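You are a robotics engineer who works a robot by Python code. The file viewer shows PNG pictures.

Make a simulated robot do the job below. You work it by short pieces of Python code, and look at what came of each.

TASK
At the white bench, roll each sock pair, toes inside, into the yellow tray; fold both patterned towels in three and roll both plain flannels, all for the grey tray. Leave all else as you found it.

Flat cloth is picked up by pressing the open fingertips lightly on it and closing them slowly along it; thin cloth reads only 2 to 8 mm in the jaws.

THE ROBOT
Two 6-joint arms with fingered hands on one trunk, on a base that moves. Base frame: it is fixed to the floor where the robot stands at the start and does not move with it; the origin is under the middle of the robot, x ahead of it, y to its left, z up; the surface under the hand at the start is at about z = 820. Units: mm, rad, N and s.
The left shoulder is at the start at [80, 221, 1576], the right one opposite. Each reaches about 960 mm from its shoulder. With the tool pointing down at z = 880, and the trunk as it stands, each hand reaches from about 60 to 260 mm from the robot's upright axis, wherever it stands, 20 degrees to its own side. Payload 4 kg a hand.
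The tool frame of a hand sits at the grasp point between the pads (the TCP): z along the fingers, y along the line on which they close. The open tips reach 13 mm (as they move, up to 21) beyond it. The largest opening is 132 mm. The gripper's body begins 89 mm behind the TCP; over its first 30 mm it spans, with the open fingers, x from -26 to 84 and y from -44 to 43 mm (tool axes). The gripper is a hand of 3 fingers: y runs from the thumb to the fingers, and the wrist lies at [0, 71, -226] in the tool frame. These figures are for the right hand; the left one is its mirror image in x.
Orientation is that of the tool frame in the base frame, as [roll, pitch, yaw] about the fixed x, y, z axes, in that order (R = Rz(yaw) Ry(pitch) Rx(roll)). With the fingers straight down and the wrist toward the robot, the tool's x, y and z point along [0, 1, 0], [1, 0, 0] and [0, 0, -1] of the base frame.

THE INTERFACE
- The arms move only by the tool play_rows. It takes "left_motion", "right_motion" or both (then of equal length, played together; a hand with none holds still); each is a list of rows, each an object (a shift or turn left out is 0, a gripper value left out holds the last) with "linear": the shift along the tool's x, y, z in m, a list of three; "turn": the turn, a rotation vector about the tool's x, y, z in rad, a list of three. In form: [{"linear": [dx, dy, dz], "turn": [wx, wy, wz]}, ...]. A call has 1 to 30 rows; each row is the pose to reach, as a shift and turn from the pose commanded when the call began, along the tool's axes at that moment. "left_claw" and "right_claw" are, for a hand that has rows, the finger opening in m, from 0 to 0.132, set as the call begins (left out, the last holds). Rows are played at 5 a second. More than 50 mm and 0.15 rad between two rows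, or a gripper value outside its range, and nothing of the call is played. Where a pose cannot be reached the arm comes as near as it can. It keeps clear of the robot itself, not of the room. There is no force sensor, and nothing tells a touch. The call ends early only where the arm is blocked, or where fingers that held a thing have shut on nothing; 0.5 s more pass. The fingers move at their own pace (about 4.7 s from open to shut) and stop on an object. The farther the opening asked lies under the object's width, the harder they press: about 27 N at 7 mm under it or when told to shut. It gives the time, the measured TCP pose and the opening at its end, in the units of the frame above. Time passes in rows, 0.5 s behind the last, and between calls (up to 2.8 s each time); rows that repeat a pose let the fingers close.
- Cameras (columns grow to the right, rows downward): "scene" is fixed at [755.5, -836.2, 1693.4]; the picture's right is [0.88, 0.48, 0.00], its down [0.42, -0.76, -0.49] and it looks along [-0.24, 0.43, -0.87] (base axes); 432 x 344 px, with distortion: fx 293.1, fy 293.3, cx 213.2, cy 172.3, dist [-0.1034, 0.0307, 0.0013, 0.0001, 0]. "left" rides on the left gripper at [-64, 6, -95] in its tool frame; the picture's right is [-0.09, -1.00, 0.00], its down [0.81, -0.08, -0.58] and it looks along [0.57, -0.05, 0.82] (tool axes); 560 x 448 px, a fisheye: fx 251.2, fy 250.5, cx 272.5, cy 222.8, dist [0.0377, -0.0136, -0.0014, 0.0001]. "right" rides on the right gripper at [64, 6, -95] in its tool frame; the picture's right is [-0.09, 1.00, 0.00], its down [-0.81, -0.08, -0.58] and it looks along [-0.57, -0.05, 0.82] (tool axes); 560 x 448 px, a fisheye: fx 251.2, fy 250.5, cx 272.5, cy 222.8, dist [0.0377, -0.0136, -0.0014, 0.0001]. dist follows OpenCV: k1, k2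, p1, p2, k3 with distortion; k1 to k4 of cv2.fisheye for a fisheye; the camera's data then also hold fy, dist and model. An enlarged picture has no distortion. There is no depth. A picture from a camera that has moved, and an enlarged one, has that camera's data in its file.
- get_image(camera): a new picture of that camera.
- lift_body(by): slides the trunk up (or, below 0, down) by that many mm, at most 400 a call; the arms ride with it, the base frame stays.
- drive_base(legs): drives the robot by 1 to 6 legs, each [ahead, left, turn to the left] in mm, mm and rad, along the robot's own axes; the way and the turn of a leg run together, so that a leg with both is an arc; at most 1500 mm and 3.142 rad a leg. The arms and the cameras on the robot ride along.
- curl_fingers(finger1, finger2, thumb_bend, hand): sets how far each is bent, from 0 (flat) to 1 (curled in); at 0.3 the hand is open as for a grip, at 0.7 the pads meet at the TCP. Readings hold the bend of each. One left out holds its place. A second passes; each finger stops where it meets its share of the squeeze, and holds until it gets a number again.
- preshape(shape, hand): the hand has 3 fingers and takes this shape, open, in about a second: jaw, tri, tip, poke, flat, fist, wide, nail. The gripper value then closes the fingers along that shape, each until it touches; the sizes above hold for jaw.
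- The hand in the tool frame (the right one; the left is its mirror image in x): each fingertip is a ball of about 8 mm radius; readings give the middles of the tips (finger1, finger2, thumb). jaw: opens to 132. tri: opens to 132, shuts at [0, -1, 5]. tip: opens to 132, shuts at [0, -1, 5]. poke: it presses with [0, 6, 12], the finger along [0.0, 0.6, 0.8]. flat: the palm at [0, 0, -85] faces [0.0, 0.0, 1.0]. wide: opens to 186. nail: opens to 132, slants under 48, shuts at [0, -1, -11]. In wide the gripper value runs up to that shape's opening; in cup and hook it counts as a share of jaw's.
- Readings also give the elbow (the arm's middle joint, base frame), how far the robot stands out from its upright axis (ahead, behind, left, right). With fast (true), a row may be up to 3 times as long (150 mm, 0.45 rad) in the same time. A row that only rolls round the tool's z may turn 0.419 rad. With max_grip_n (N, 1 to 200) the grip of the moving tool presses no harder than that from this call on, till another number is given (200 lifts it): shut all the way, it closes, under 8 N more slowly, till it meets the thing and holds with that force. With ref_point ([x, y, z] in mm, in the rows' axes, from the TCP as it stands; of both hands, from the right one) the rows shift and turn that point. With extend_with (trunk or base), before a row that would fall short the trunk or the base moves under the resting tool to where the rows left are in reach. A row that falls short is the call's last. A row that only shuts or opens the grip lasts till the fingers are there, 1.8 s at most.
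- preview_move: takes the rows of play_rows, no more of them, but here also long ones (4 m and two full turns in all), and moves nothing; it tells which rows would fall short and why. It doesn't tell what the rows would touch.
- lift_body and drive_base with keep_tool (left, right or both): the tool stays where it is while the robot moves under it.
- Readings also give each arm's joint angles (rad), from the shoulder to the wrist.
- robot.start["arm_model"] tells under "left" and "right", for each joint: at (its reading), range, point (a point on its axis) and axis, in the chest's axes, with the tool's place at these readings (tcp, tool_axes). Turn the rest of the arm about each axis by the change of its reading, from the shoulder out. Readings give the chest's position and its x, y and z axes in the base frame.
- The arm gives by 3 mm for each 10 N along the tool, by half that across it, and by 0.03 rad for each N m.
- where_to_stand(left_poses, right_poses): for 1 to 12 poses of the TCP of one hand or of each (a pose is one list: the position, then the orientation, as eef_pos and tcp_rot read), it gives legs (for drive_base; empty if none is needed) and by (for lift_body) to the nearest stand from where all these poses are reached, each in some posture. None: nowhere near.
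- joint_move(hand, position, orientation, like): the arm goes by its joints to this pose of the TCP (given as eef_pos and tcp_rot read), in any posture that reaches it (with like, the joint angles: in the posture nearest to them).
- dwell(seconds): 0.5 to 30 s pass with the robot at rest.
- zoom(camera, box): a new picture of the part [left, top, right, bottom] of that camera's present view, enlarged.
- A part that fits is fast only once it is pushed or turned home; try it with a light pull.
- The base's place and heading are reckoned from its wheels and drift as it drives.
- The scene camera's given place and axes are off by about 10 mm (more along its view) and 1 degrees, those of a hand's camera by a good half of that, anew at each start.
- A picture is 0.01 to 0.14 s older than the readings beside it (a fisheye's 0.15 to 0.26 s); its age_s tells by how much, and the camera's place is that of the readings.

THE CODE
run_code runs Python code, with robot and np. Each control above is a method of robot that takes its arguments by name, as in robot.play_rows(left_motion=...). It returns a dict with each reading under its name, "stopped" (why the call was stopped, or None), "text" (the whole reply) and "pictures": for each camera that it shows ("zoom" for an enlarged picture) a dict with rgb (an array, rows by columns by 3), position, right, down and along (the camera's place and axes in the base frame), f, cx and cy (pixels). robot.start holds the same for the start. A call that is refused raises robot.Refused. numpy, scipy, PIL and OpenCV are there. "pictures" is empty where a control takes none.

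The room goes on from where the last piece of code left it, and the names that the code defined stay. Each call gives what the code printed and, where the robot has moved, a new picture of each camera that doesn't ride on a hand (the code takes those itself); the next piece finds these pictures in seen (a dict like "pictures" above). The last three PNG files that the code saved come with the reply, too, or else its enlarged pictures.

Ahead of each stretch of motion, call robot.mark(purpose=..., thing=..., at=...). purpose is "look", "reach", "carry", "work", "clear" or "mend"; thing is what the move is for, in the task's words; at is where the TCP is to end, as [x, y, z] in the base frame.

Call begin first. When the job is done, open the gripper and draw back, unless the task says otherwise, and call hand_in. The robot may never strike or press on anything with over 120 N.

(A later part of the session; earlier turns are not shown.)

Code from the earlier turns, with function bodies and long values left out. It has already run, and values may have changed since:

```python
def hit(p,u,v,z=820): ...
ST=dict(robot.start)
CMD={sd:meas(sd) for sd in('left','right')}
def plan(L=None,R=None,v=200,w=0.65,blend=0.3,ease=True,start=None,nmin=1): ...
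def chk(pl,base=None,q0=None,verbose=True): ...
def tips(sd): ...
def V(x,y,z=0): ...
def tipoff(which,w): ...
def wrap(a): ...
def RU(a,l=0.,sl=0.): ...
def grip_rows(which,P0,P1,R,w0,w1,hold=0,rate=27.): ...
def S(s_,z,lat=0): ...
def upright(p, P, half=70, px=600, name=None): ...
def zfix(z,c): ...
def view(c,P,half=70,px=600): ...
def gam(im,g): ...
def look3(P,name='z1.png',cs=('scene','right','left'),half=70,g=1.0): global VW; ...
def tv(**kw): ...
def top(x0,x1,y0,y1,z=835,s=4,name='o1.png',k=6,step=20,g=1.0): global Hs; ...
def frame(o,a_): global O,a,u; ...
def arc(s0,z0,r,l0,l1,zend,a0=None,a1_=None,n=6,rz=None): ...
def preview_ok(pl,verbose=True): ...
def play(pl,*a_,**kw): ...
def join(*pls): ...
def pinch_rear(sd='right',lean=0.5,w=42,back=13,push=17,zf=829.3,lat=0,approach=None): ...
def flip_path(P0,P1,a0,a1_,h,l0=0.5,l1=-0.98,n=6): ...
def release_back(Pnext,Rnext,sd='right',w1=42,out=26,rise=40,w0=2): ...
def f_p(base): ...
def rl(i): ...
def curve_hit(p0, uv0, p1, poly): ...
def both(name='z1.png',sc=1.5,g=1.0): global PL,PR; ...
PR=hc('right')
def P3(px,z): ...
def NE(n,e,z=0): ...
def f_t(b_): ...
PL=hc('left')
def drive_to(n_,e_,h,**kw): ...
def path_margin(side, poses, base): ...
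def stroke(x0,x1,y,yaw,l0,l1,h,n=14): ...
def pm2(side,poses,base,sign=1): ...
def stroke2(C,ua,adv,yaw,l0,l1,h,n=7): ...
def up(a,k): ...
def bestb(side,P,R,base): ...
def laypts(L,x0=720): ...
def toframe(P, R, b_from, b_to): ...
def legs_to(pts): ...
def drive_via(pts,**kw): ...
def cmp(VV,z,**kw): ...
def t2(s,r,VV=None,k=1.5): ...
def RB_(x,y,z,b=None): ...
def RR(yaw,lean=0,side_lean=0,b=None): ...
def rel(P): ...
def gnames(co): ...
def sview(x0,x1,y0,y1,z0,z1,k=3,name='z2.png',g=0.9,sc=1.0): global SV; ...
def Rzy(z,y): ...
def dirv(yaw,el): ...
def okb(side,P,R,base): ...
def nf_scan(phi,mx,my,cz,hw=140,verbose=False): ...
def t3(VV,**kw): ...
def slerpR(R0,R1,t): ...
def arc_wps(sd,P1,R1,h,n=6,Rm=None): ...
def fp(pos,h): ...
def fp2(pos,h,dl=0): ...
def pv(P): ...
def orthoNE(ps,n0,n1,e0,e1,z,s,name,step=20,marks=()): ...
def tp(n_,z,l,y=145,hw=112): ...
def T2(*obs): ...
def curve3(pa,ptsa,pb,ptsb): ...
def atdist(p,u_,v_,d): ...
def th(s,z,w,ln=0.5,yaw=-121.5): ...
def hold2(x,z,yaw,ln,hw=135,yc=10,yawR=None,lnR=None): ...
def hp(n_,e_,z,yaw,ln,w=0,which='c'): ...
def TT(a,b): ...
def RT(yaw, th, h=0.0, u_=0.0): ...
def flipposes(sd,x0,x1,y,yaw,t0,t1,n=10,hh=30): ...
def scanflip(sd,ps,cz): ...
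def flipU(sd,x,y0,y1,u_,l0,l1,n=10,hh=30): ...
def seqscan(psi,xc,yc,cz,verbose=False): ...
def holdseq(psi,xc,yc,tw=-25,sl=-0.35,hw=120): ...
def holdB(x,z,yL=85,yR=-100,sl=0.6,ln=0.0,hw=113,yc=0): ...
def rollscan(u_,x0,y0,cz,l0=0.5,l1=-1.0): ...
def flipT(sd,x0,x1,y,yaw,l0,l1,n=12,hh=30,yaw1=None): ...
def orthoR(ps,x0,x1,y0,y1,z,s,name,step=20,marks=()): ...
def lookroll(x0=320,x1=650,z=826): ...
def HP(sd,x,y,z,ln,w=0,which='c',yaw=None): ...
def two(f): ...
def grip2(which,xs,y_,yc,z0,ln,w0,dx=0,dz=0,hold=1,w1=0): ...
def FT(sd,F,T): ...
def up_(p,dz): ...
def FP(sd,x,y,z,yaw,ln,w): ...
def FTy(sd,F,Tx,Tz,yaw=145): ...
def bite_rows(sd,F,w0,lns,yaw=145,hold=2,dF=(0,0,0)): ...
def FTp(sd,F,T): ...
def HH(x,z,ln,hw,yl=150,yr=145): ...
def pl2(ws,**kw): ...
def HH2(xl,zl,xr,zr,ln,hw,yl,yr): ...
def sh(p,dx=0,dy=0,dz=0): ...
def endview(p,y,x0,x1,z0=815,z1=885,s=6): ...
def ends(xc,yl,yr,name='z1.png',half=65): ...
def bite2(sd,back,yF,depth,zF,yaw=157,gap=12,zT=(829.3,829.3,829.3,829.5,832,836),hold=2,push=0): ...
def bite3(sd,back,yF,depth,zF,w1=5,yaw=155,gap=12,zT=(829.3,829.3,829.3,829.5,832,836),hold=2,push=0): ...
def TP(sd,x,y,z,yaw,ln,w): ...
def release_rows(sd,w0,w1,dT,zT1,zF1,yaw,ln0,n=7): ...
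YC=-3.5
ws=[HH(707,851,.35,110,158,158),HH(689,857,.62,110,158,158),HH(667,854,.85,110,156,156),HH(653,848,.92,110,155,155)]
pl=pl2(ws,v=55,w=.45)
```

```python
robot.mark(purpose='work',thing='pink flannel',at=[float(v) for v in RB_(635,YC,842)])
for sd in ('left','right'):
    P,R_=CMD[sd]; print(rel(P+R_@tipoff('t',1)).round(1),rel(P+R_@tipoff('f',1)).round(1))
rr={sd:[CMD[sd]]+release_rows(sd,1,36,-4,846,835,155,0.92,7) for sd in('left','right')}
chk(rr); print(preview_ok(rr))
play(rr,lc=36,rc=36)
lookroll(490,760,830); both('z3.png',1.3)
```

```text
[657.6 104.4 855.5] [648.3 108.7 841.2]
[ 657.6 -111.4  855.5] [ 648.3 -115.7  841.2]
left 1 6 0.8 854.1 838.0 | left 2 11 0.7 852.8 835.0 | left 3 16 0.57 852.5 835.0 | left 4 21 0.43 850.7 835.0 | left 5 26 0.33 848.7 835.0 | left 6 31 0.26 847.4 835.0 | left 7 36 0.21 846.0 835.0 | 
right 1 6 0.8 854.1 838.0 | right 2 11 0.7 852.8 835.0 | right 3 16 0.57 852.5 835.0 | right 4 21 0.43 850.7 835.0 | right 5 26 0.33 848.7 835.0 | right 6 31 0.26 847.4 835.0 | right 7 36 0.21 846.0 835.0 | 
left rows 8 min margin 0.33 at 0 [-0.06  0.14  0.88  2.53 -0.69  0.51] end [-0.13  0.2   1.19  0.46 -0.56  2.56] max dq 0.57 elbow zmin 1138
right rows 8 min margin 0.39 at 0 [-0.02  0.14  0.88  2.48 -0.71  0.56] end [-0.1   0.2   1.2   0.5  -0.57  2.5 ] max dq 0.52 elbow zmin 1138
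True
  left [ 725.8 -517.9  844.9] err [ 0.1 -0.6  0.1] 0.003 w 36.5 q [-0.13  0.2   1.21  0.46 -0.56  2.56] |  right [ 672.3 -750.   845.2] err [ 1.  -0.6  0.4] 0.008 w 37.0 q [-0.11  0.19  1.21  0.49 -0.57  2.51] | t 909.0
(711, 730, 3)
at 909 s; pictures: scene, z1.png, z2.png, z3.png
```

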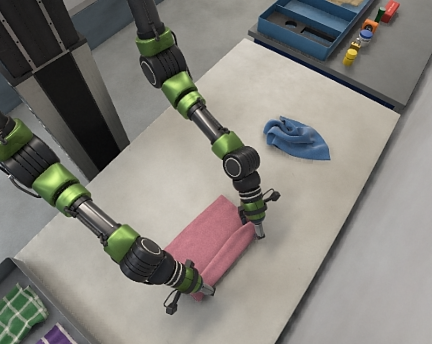

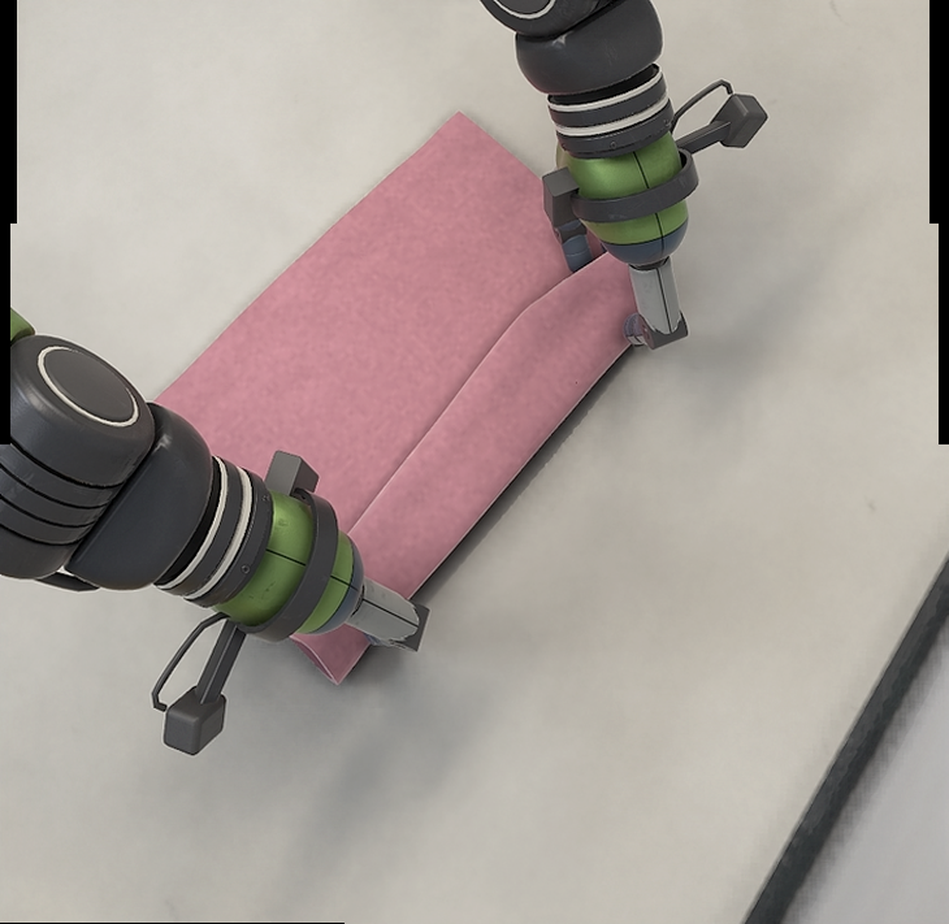

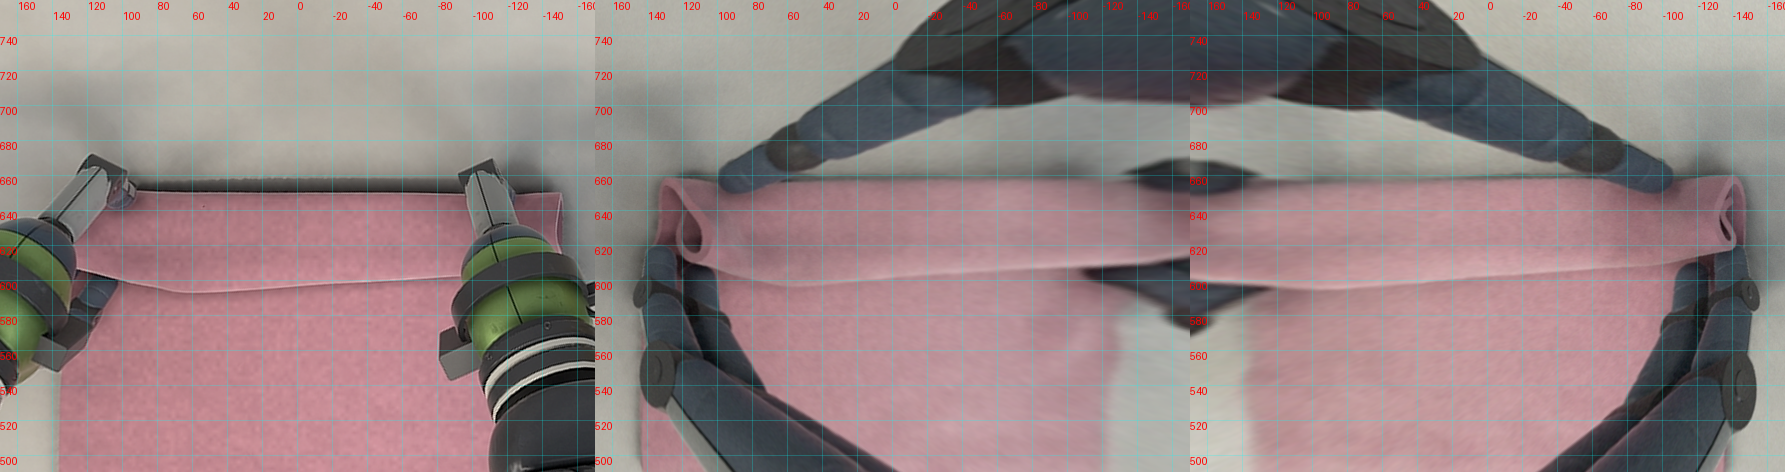

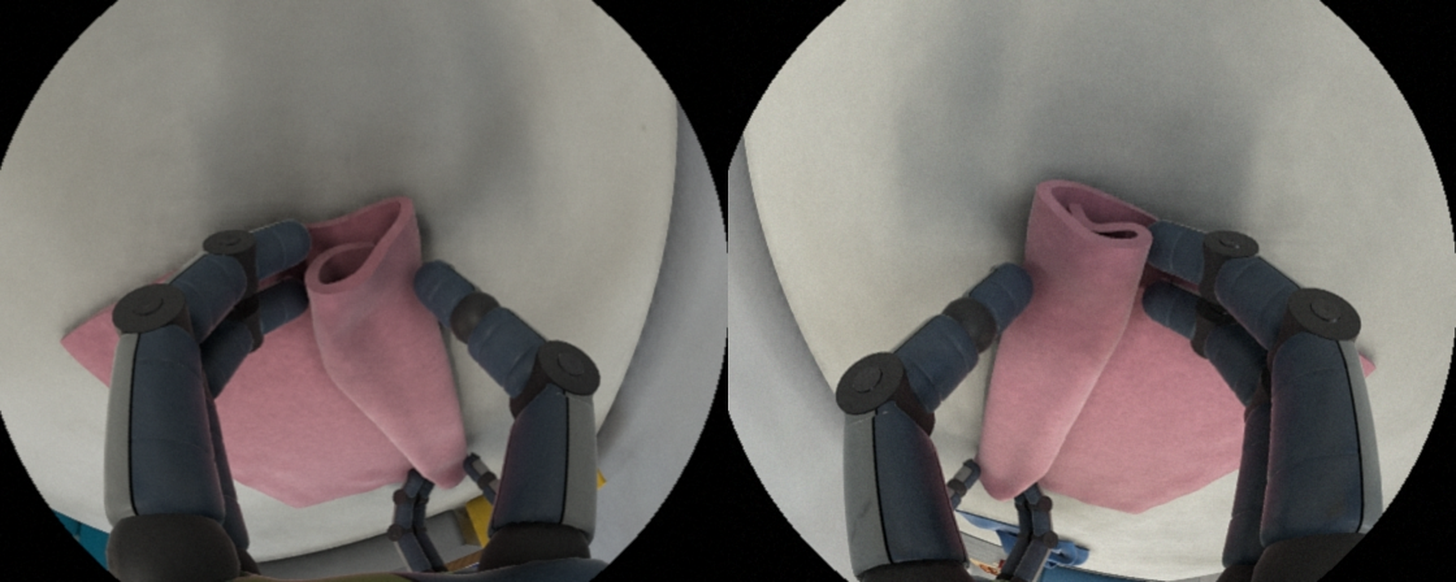

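```python
lookroll(440,700,828); ends(630,135,-142,'z3.png',half=55)
for sd in ('left','right'): print([rel(t).round(1) for t in tips(sd)])
```

```text
(715, 701, 3)
[array([611.1, 136.5, 833.3]), array([601.3, 114.6, 834.6]), array([654.1, 103.1, 847.3])]
[array([ 613.4, -144.2,  835.2]), array([ 602.7, -122.6,  834.6]), array([ 654.6, -110.8,  847.9])]
at 909 s; pictures: z1.png, z2.png, z3.png
```

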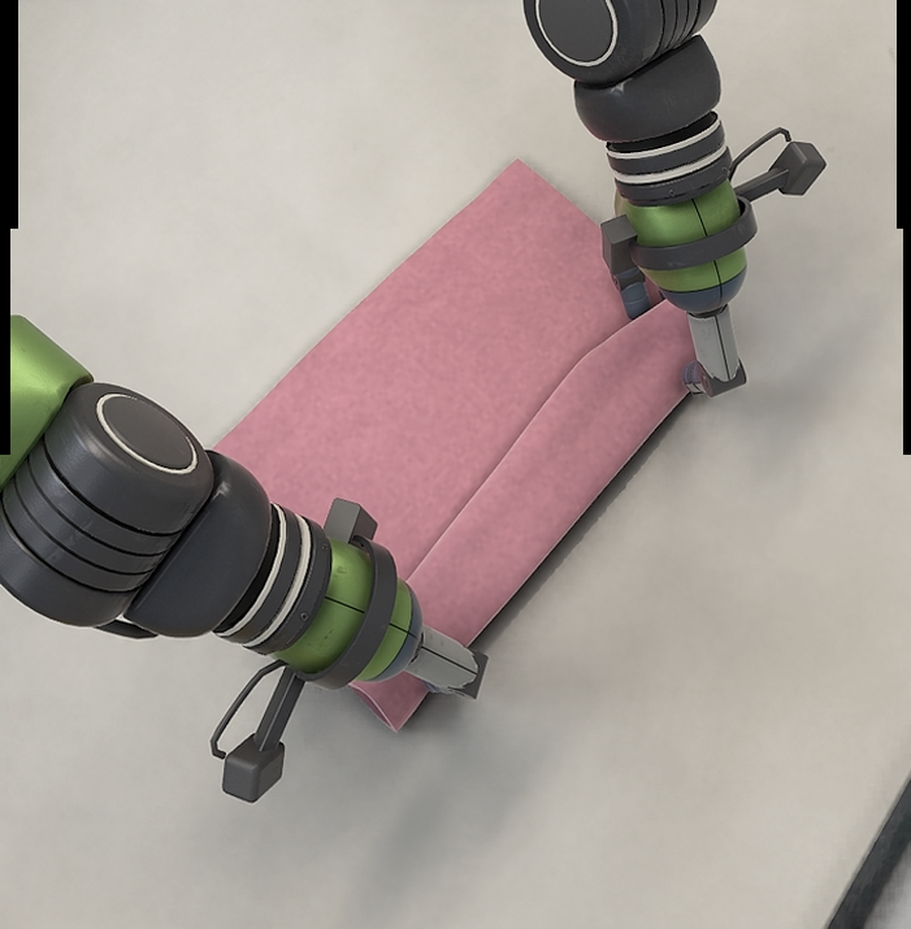

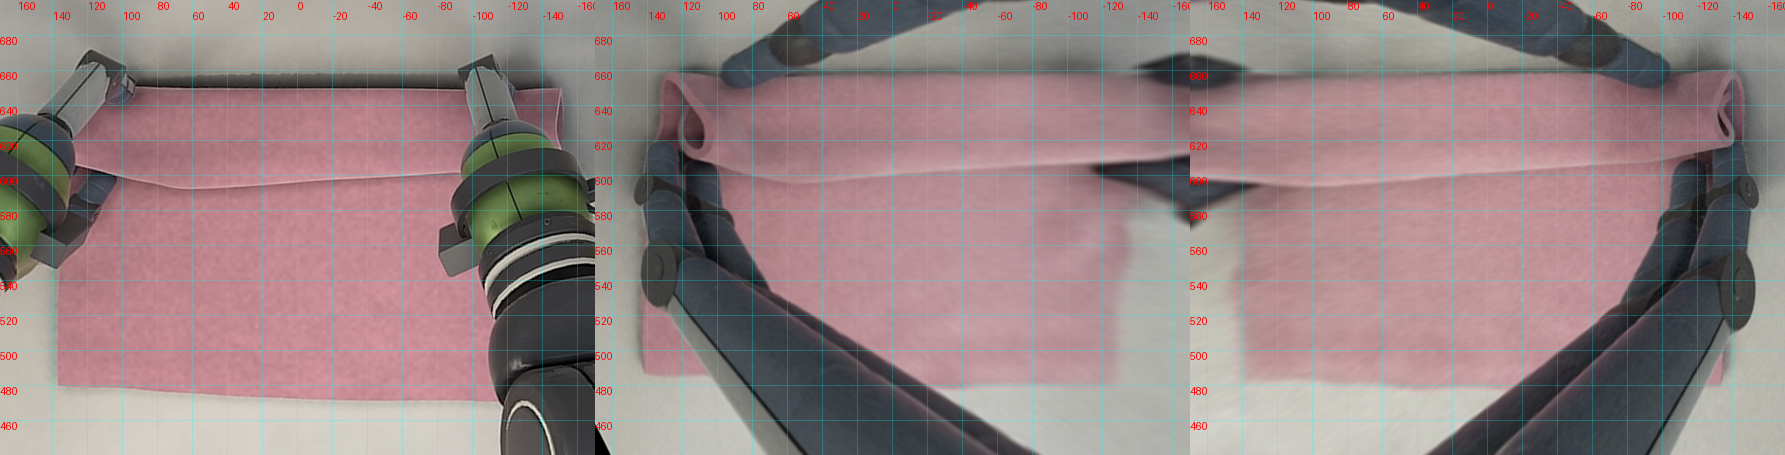

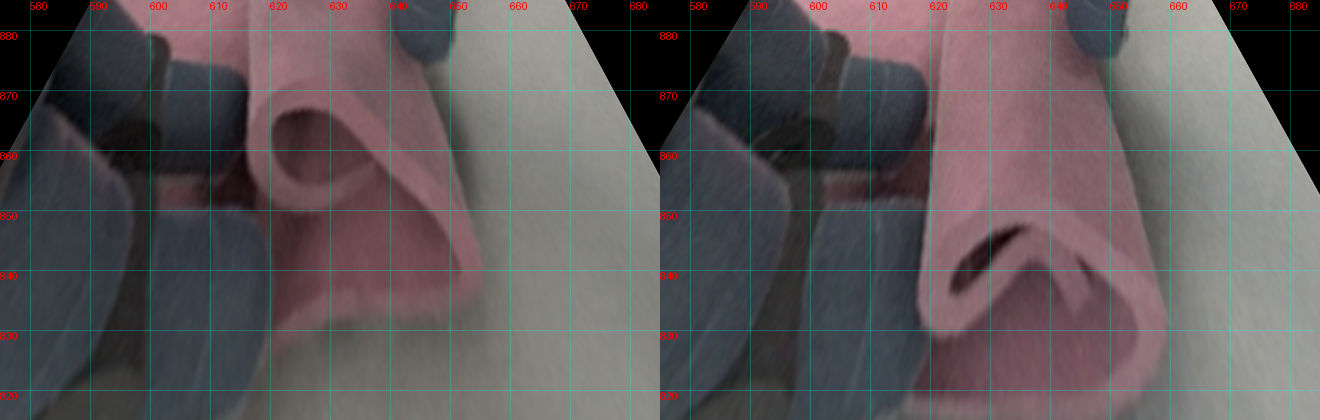

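```python
print(ST['chest'] if 'chest' in ST else [k for k in ST])
B={sd:bite3(sd,657,107,32,838.3,w1=6,yaw=157) for sd in('left','right')}
for sd in B: print(B[sd][1],len(B[sd][2]),rel(B[sd][0][0]))
upP={sd:FP(sd,600,124,862,156,-0.05,44) for sd in B}
ov={sd:FP(sd,622,110,862,157,-0.2,B[sd][1]) for sd in B}
pl=plan(L=[upP['left'],ov['left'],B['left'][0]],R=[upP['right'],ov['right'],B['right'][0]],v=70,w=.5); chk(pl); print(preview_ok(pl))
```

```text
['stopped', 'text', 'time', 'left_eef_pos', 'left_tcp_rot', 'left_width', 'left_shape', 'left_bend', 'left_fingertips', 'left_joint angles', 'left_elbow', 'right_eef_pos', 'right_tcp_rot', 'right_width', 'right_shape', 'right_bend', 'right_fingertips', 'right_joint angles', 'right_elbow', 'trunk travel left (down, up)', 'robot x, y, heading', 'stands out', 'chest position', 'chest axes', 'pictures', 'arm_model', 'right hand out of reach, approached as far as the arm can', "right joints allow a turn about the tool's z of", "left joints allow a turn about the tool's z of", 'left hand out of reach, approached as far as the arm can']
32.139760397623256 7 [647.62547015  93.89605771 838.75991923]
32.139760397623256 7 [ 647.62547015 -100.89605771  838.75991923]
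left rows 9 min margin 0.10 at 5 [-0.22  0.53  0.83  0.12 -0.87  2.9 ] end [-0.22  0.58  0.69  0.13 -0.76  2.89] max dq 0.18 elbow zmin 1148
right rows 9 min margin 0.13 at 5 [-0.19  0.52  0.85  0.13 -0.88  2.87] end [-0.19  0.56  0.71  0.15 -0.78  2.86] max dq 0.18 elbow zmin 1148
True
at 909 s; pictures: scene
```

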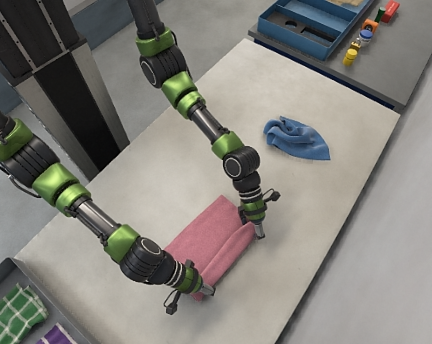

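```python
robot.mark(purpose='reach',thing='pink flannel',at=[float(v) for v in RB_(648,YC,839)])
w1={sd:FP(sd,598,125,842,155,0.12,44) for sd in B}
upP={sd:FP(sd,602,121,866,156,-0.08,44) for sd in B}
ov={sd:FP(sd,620,111,868,156,-0.18,44) for sd in B}
pl=plan(L=[w1['left'],upP['left'],ov['left']],R=[w1['right'],upP['right'],ov['right']],v=70,w=.5); chk(pl); play(pl,lc=44,rc=44)
lookroll(460,720,830); both('z3.png',1.3)
```

```text
left rows 7 min margin 0.12 at 6 [-0.22  0.52  0.87  0.13 -0.89  2.88] end [-0.22  0.52  0.87  0.13 -0.89  2.88] max dq 0.12 elbow zmin 1148
right rows 7 min margin 0.15 at 6 [-0.19  0.51  0.89  0.14 -0.9   2.85] end [-0.19  0.51  0.89  0.14 -0.9   2.85] max dq 0.12 elbow zmin 1147
  left [ 740.  -541.7  868.1] err [ 0.9 -0.1  0.6] 0.006 w 43.7 q [-0.21  0.5   0.91  0.12 -0.9   2.89] |  right [ 694.5 -733.5  868.6] err [0.4 0.1 1.1] 0.006 w 44.4 q [-0.2   0.49  0.92  0.14 -0.91  2.86] | t 911.0
(726, 704, 3)
at 911 s; pictures: scene, z1.png, z2.png, z3.png
```

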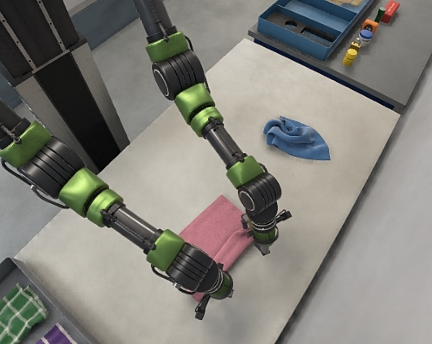

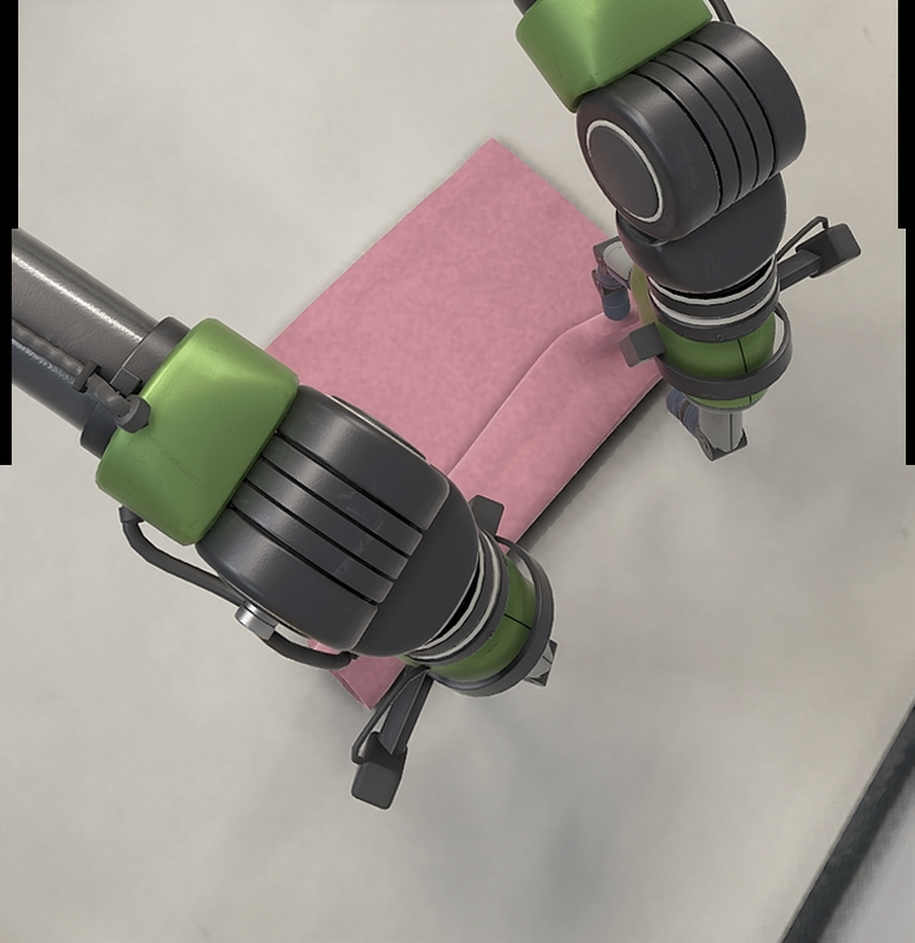

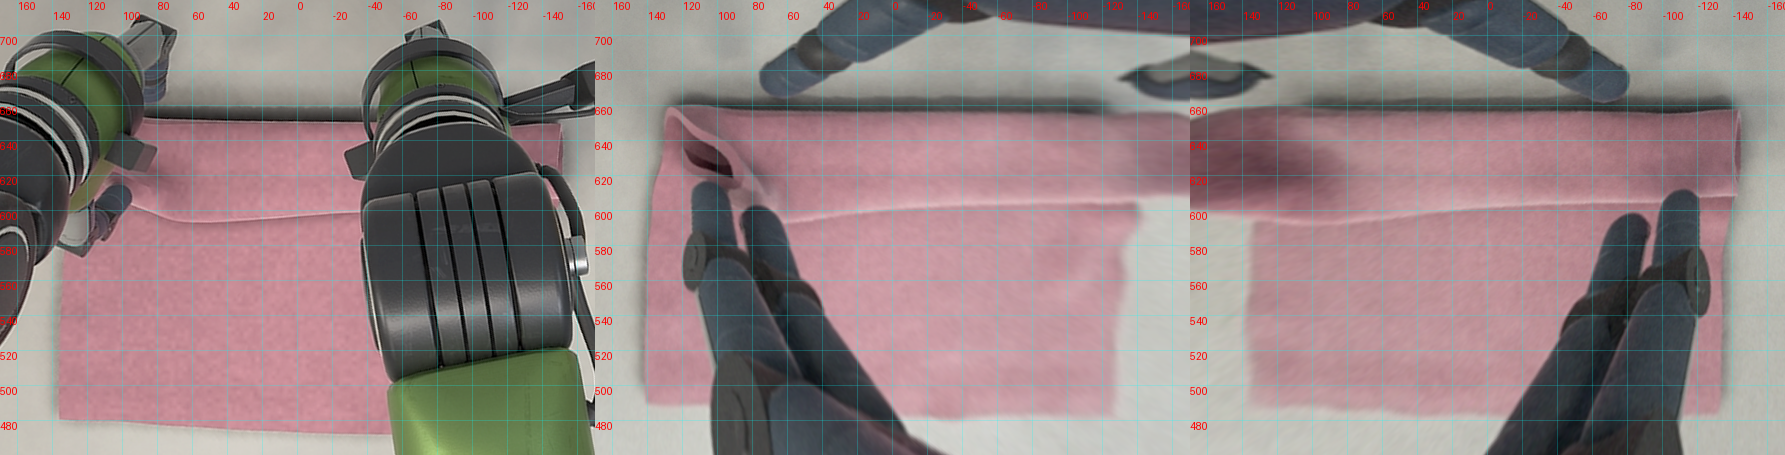

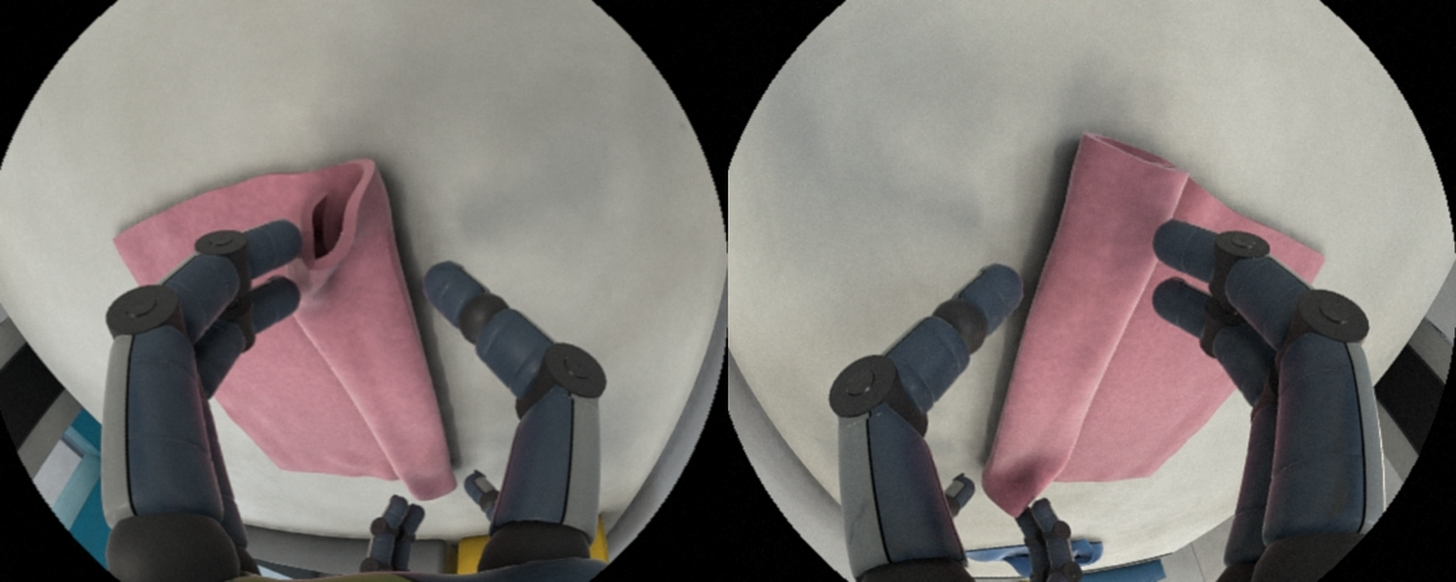

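```python
look3(RB_(625,110,848),'z1.png',half=55)
print([rel(t).round(1) for t in tips('left')])
```

```text
[array([626.1, 118.4, 867.5]), array([615.4,  96.5, 868.4]), array([675.5,  83. , 859.1])]
at 911 s; pictures: z1.png
```

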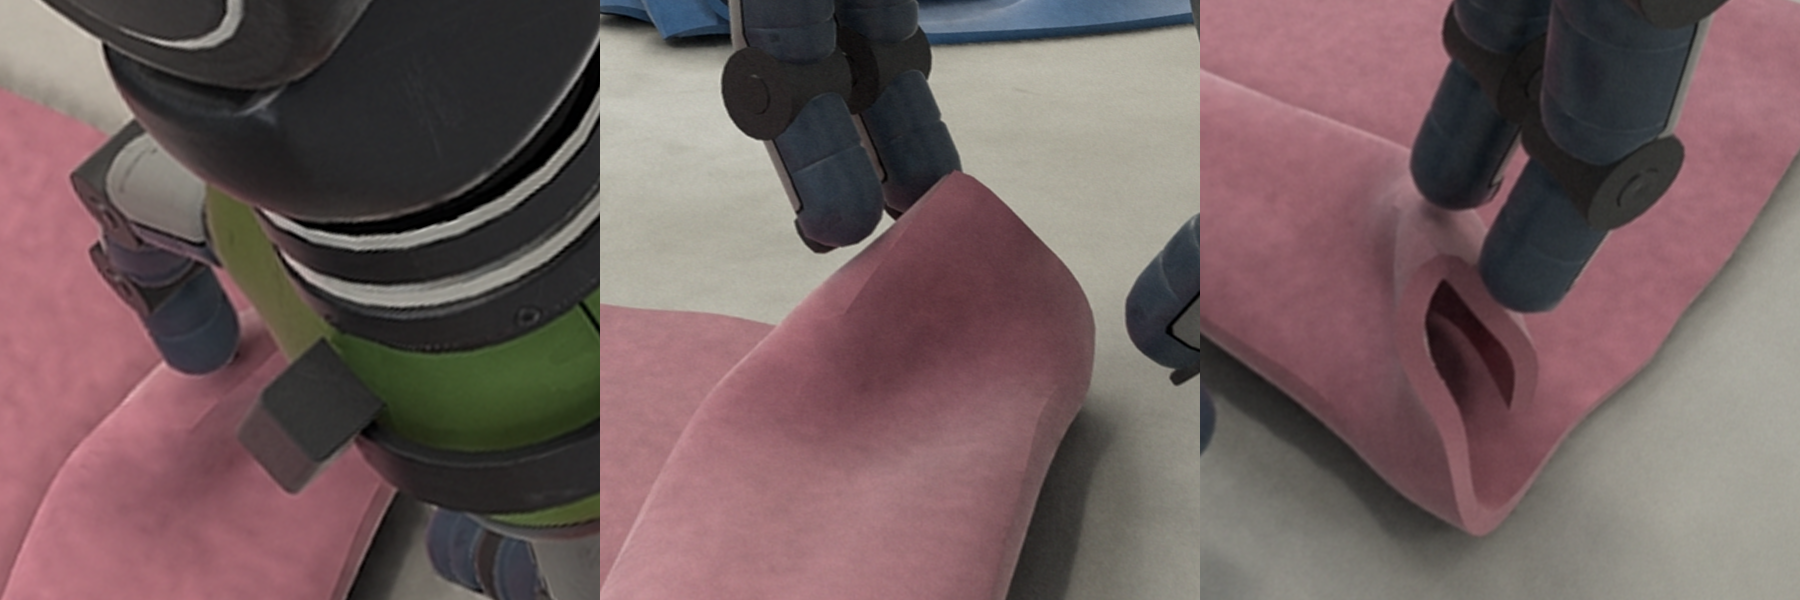

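```python
pl=plan(L=[FP('left',610,108,878,156,-0.12,44),FP('left',618,107,890,156,-0.12,44)],v=70,w=.5); chk(pl); play(pl)
look3(RB_(625,110,848),'z1.png',half=55); lookroll(460,720,830); look3(RB_(625,110,848),'z3.png',half=55)
```

```text
left rows 5 min margin 0.11 at 4 [-0.22  0.44  1.06  0.13 -0.94  2.89] end [-0.22  0.44  1.06  0.13 -0.94  2.89] max dq 0.08 elbow zmin 1182
  left [ 736.6 -545.5  891.3] err [ 0.5 -0.5 -0.1] 0.004 w 43.7 q [-0.22  0.44  1.08  0.13 -0.95  2.9 ] |  right [ 695.5 -734.1  868.4] err [ 1.4 -0.5  0.9] 0.006 w 44.4 q [-0.2   0.5   0.92  0.14 -0.9   2.86] | t 912.5
(726, 704, 3)
at 912 s; pictures: scene, z1.png, z2.png, z3.png
```

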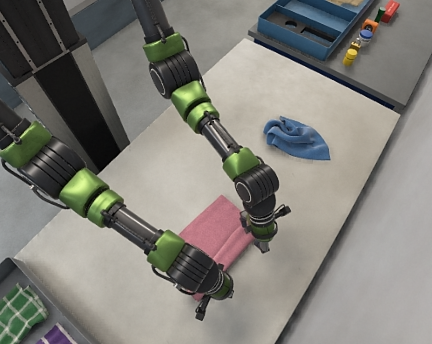

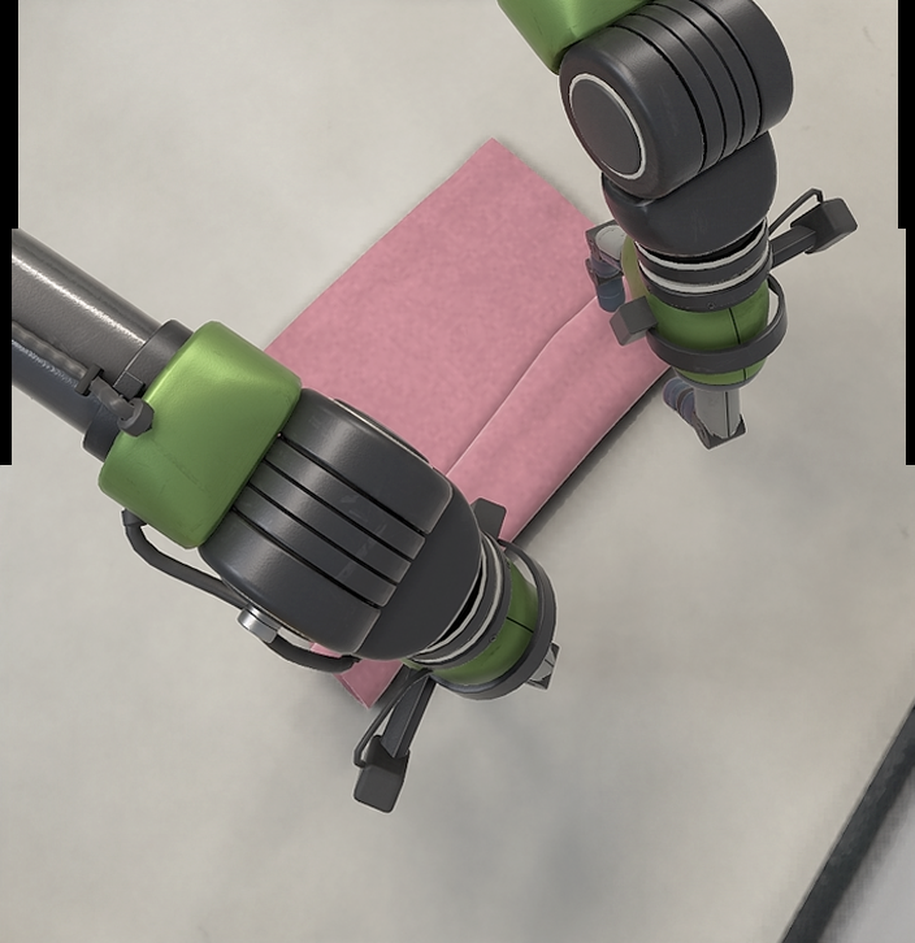

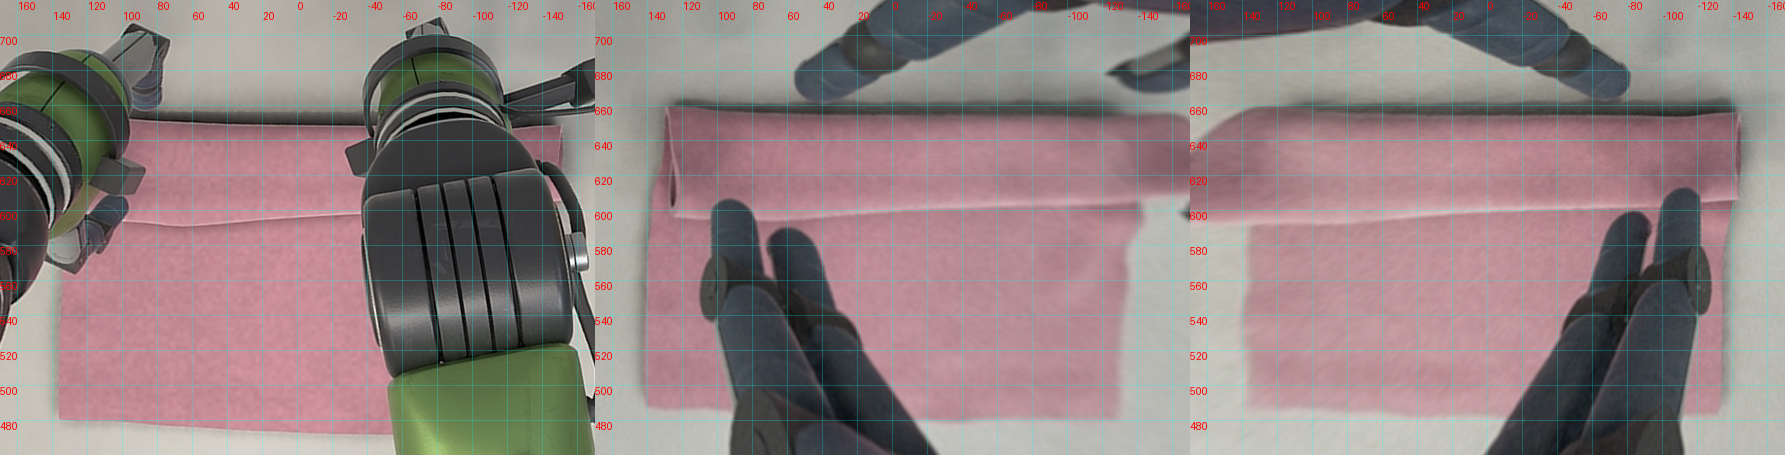

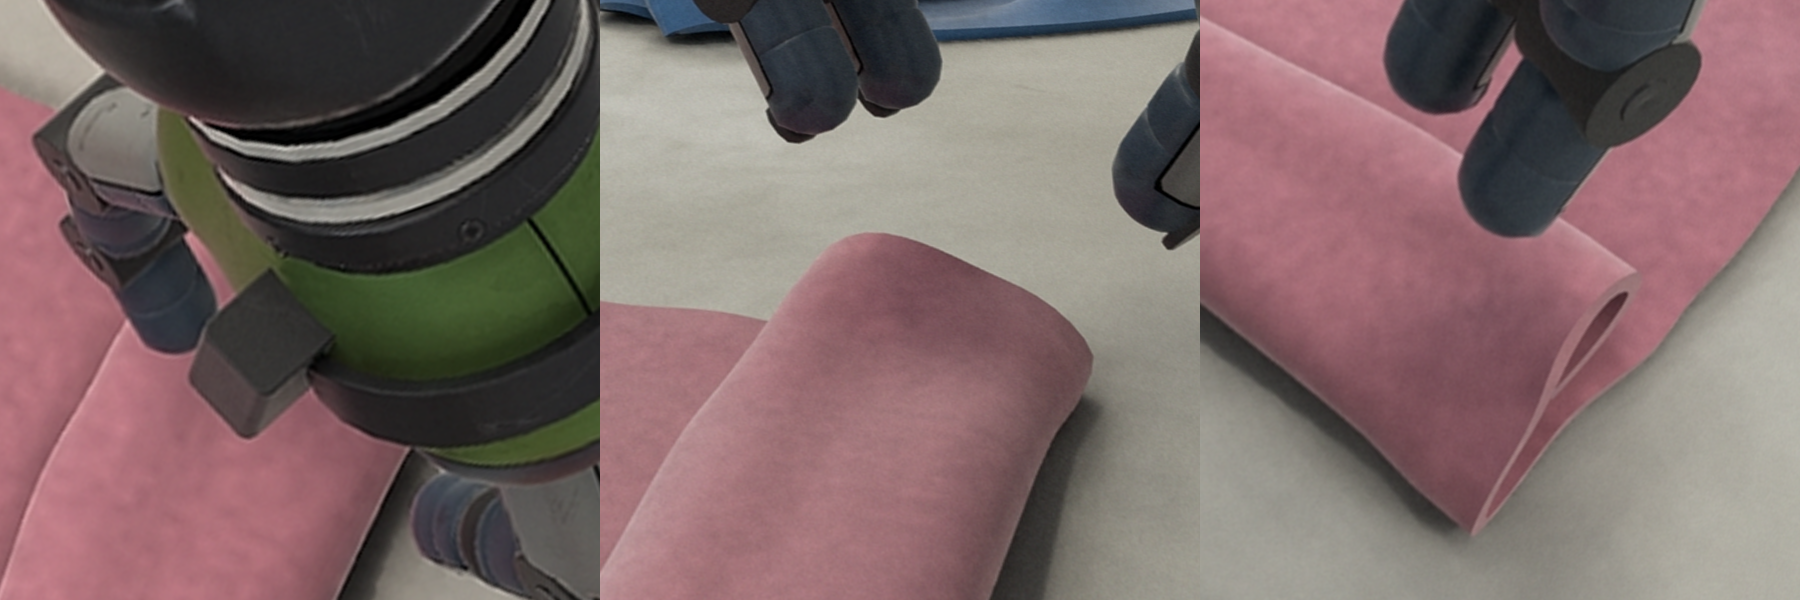

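```python
YC=-6
B={'left':bite3('left',657,112,33,838.3,w1=6,yaw=156),'right':bite3('right',657,112,33,838.3,w1=6,yaw=156)}
w0=B['left'][1]; print(w0)
pl=plan(L=[up_(B['left'][0],22),B['left'][0]],R=[up_(B['right'][0],14),B['right'][0]],v=70,w=.5); chk(pl)
rows={sd:B[sd][2] for sd in B}; chk(rows)
play(pl,lc=w0,rc=w0)
both('z1.png',1.3)
```

```text
33.57407392052971
left rows 7 min margin 0.11 at 0 [-0.22  0.44  1.05  0.13 -0.94  2.89] end [-0.22  0.56  0.71  0.14 -0.77  2.86] max dq 0.09 elbow zmin 1185
right rows 7 min margin 0.15 at 0 [-0.19  0.5   0.89  0.14 -0.9   2.85] end [-0.18  0.54  0.75  0.17 -0.79  2.82] max dq 0.04 elbow zmin 1197
left rows 8 min margin 0.12 at 3 [-0.22  0.6   0.65  0.12 -0.82  2.88] end [-0.2   0.42  0.94  0.17 -0.79  2.84] max dq 0.17 elbow zmin 1181
right rows 8 min margin 0.16 at 3 [-0.18  0.58  0.69  0.13 -0.84  2.84] end [-0.16  0.41  0.96  0.2  -0.8   2.79] max dq 0.17 elbow zmin 1179
  left [ 739.4 -541.4  839.7] err [ 0.8 -0.6  0.9] 0.004 w 33.8 q [-0.21  0.55  0.74  0.14 -0.78  2.86] |  right [ 693.8 -739.4  841.1] err [ 1.6 -0.5  2.3] 0.005 w 33.1 q [-0.18  0.53  0.77  0.16 -0.8   2.82] | t 914.3
at 914 s; pictures: scene, z1.png
```

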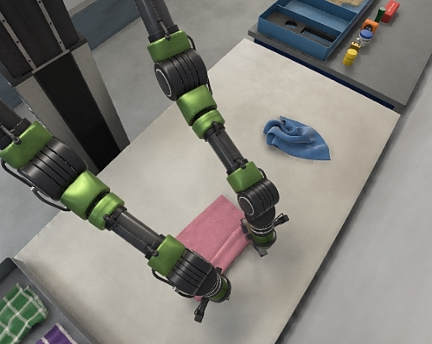

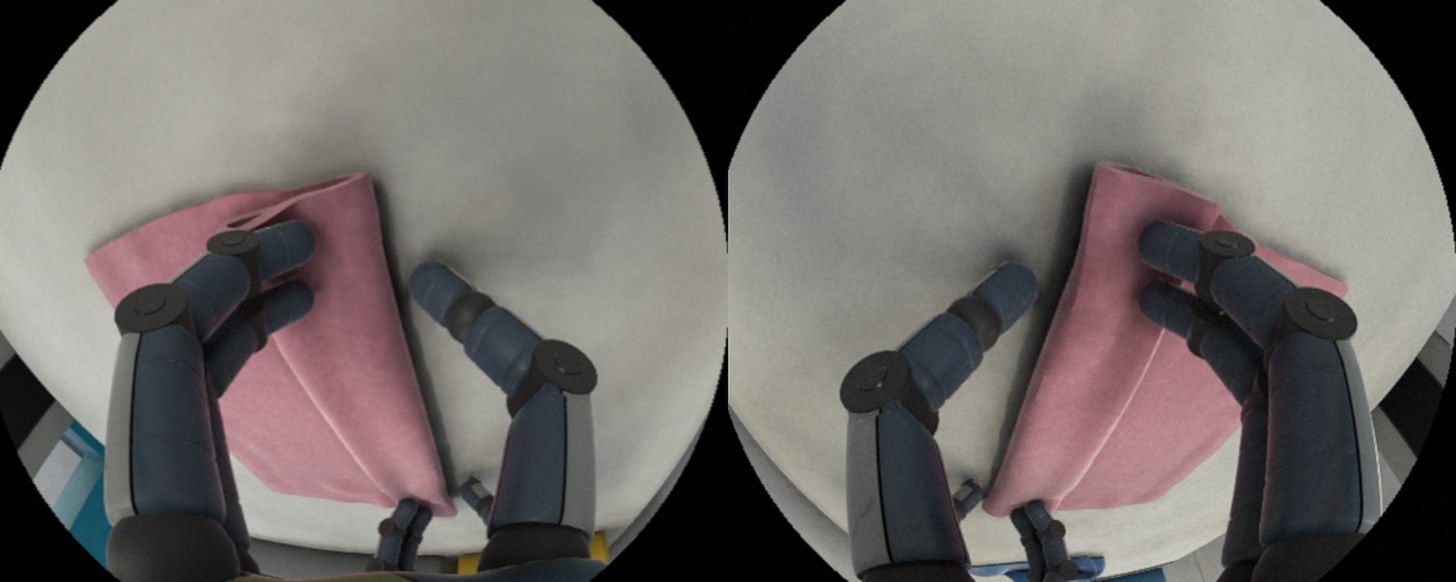

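```python
robot.mark(purpose='work',thing='pink flannel',at=[float(v) for v in RB_(552,YC,850)])
play(rows,lc=6,rc=6)
for sd in B: P,R_=CMD[sd]; print(rel(P+R_@V(0,0,5)).round(1))
both('z1.png',1.3)
```

```text
left [ 727.9 -534.6  842.8] err [ 0.3 -2.1  0.7] 0.002 w 9.4 q [-0.2   0.42  0.95  0.17 -0.79  2.84] |  right [ 680.  -740.3  843.8] err [1.4 1.2 1.7] 0.005 w 9.1 q [-0.17  0.41  0.97  0.19 -0.8   2.8 ] | t 916.5
[634.1 101.6 837.2]
[ 634.1 -113.5  837.2]
at 917 s; pictures: scene, z1.png
```

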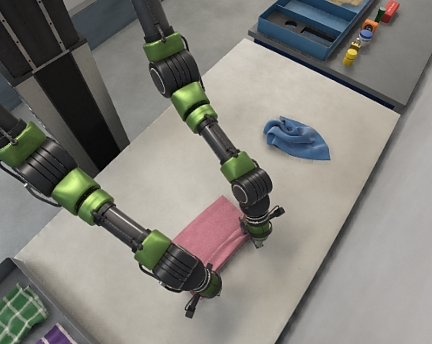

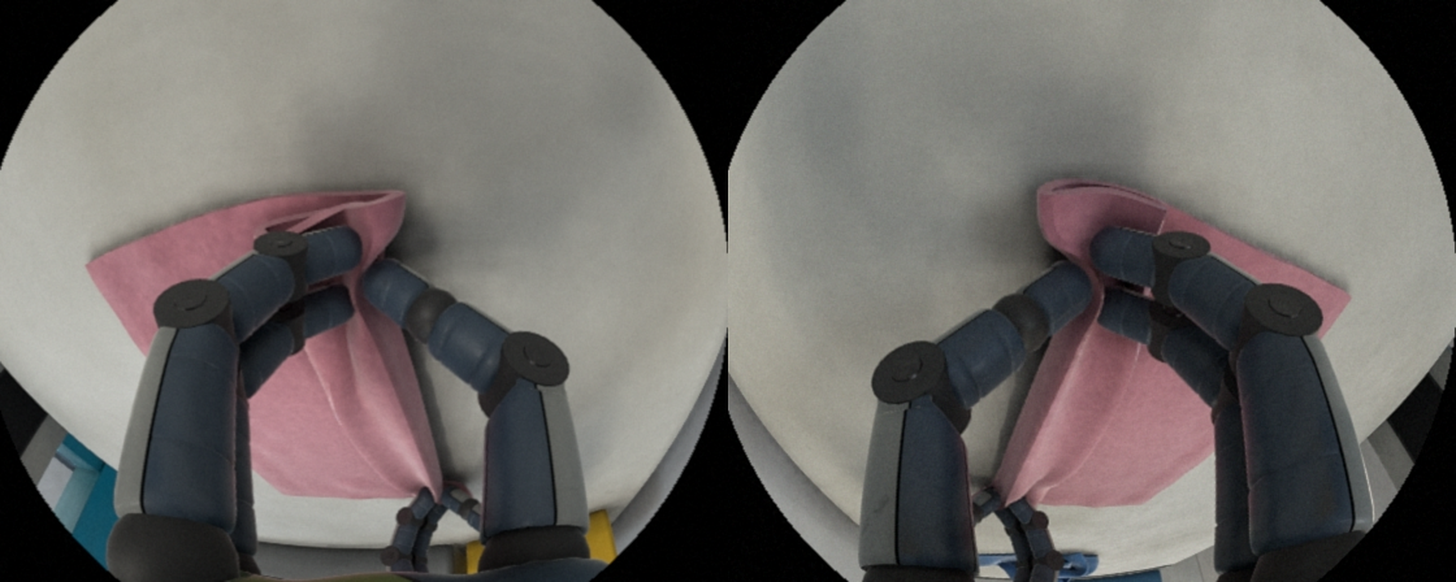

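```python
hw=107.6
ws=[HH2(631,851,631,851,.15,hw,156,156),HH2(609,866,611,864,.5,hw,156,156),HH2(582,862,586,860,.78,hw,156,156),HH2(553,850,559,850,.9,hw,155,155)]
pl=pl2(ws,v=55,w=.45); chk(pl); play(pl)
lookroll(440,700,830); ends(575,133,-143,'z3.png')
```

```text
left rows 16 min margin 0.17 at 0 [-0.2   0.41  0.96  0.18 -0.78  2.83] end [-0.11 -0.15  1.24  2.53 -0.6   0.53] max dq 0.47 elbow zmin 1130
right rows 16 min margin 0.22 at 0 [-0.16  0.4   0.98  0.21 -0.79  2.78] end [-0.03 -0.14  1.23  2.42 -0.64  0.62] max dq 0.40 elbow zmin 1130
  left [ 645.9 -511.8  853.8] err [ 0.8 -0.6  0.7] 0.003 w 2.4 q [-0.1  -0.15  1.25  2.51 -0.6   0.55] |  right [ 601.8 -725.8  853.4] err [ 0.7 -0.4  0.3] 0.004 w 2.9 q [-0.04 -0.14  1.23  2.44 -0.64  0.61] | t 920.4
(715, 701, 3)
at 920 s; pictures: scene, z1.png, z2.png, z3.png
```

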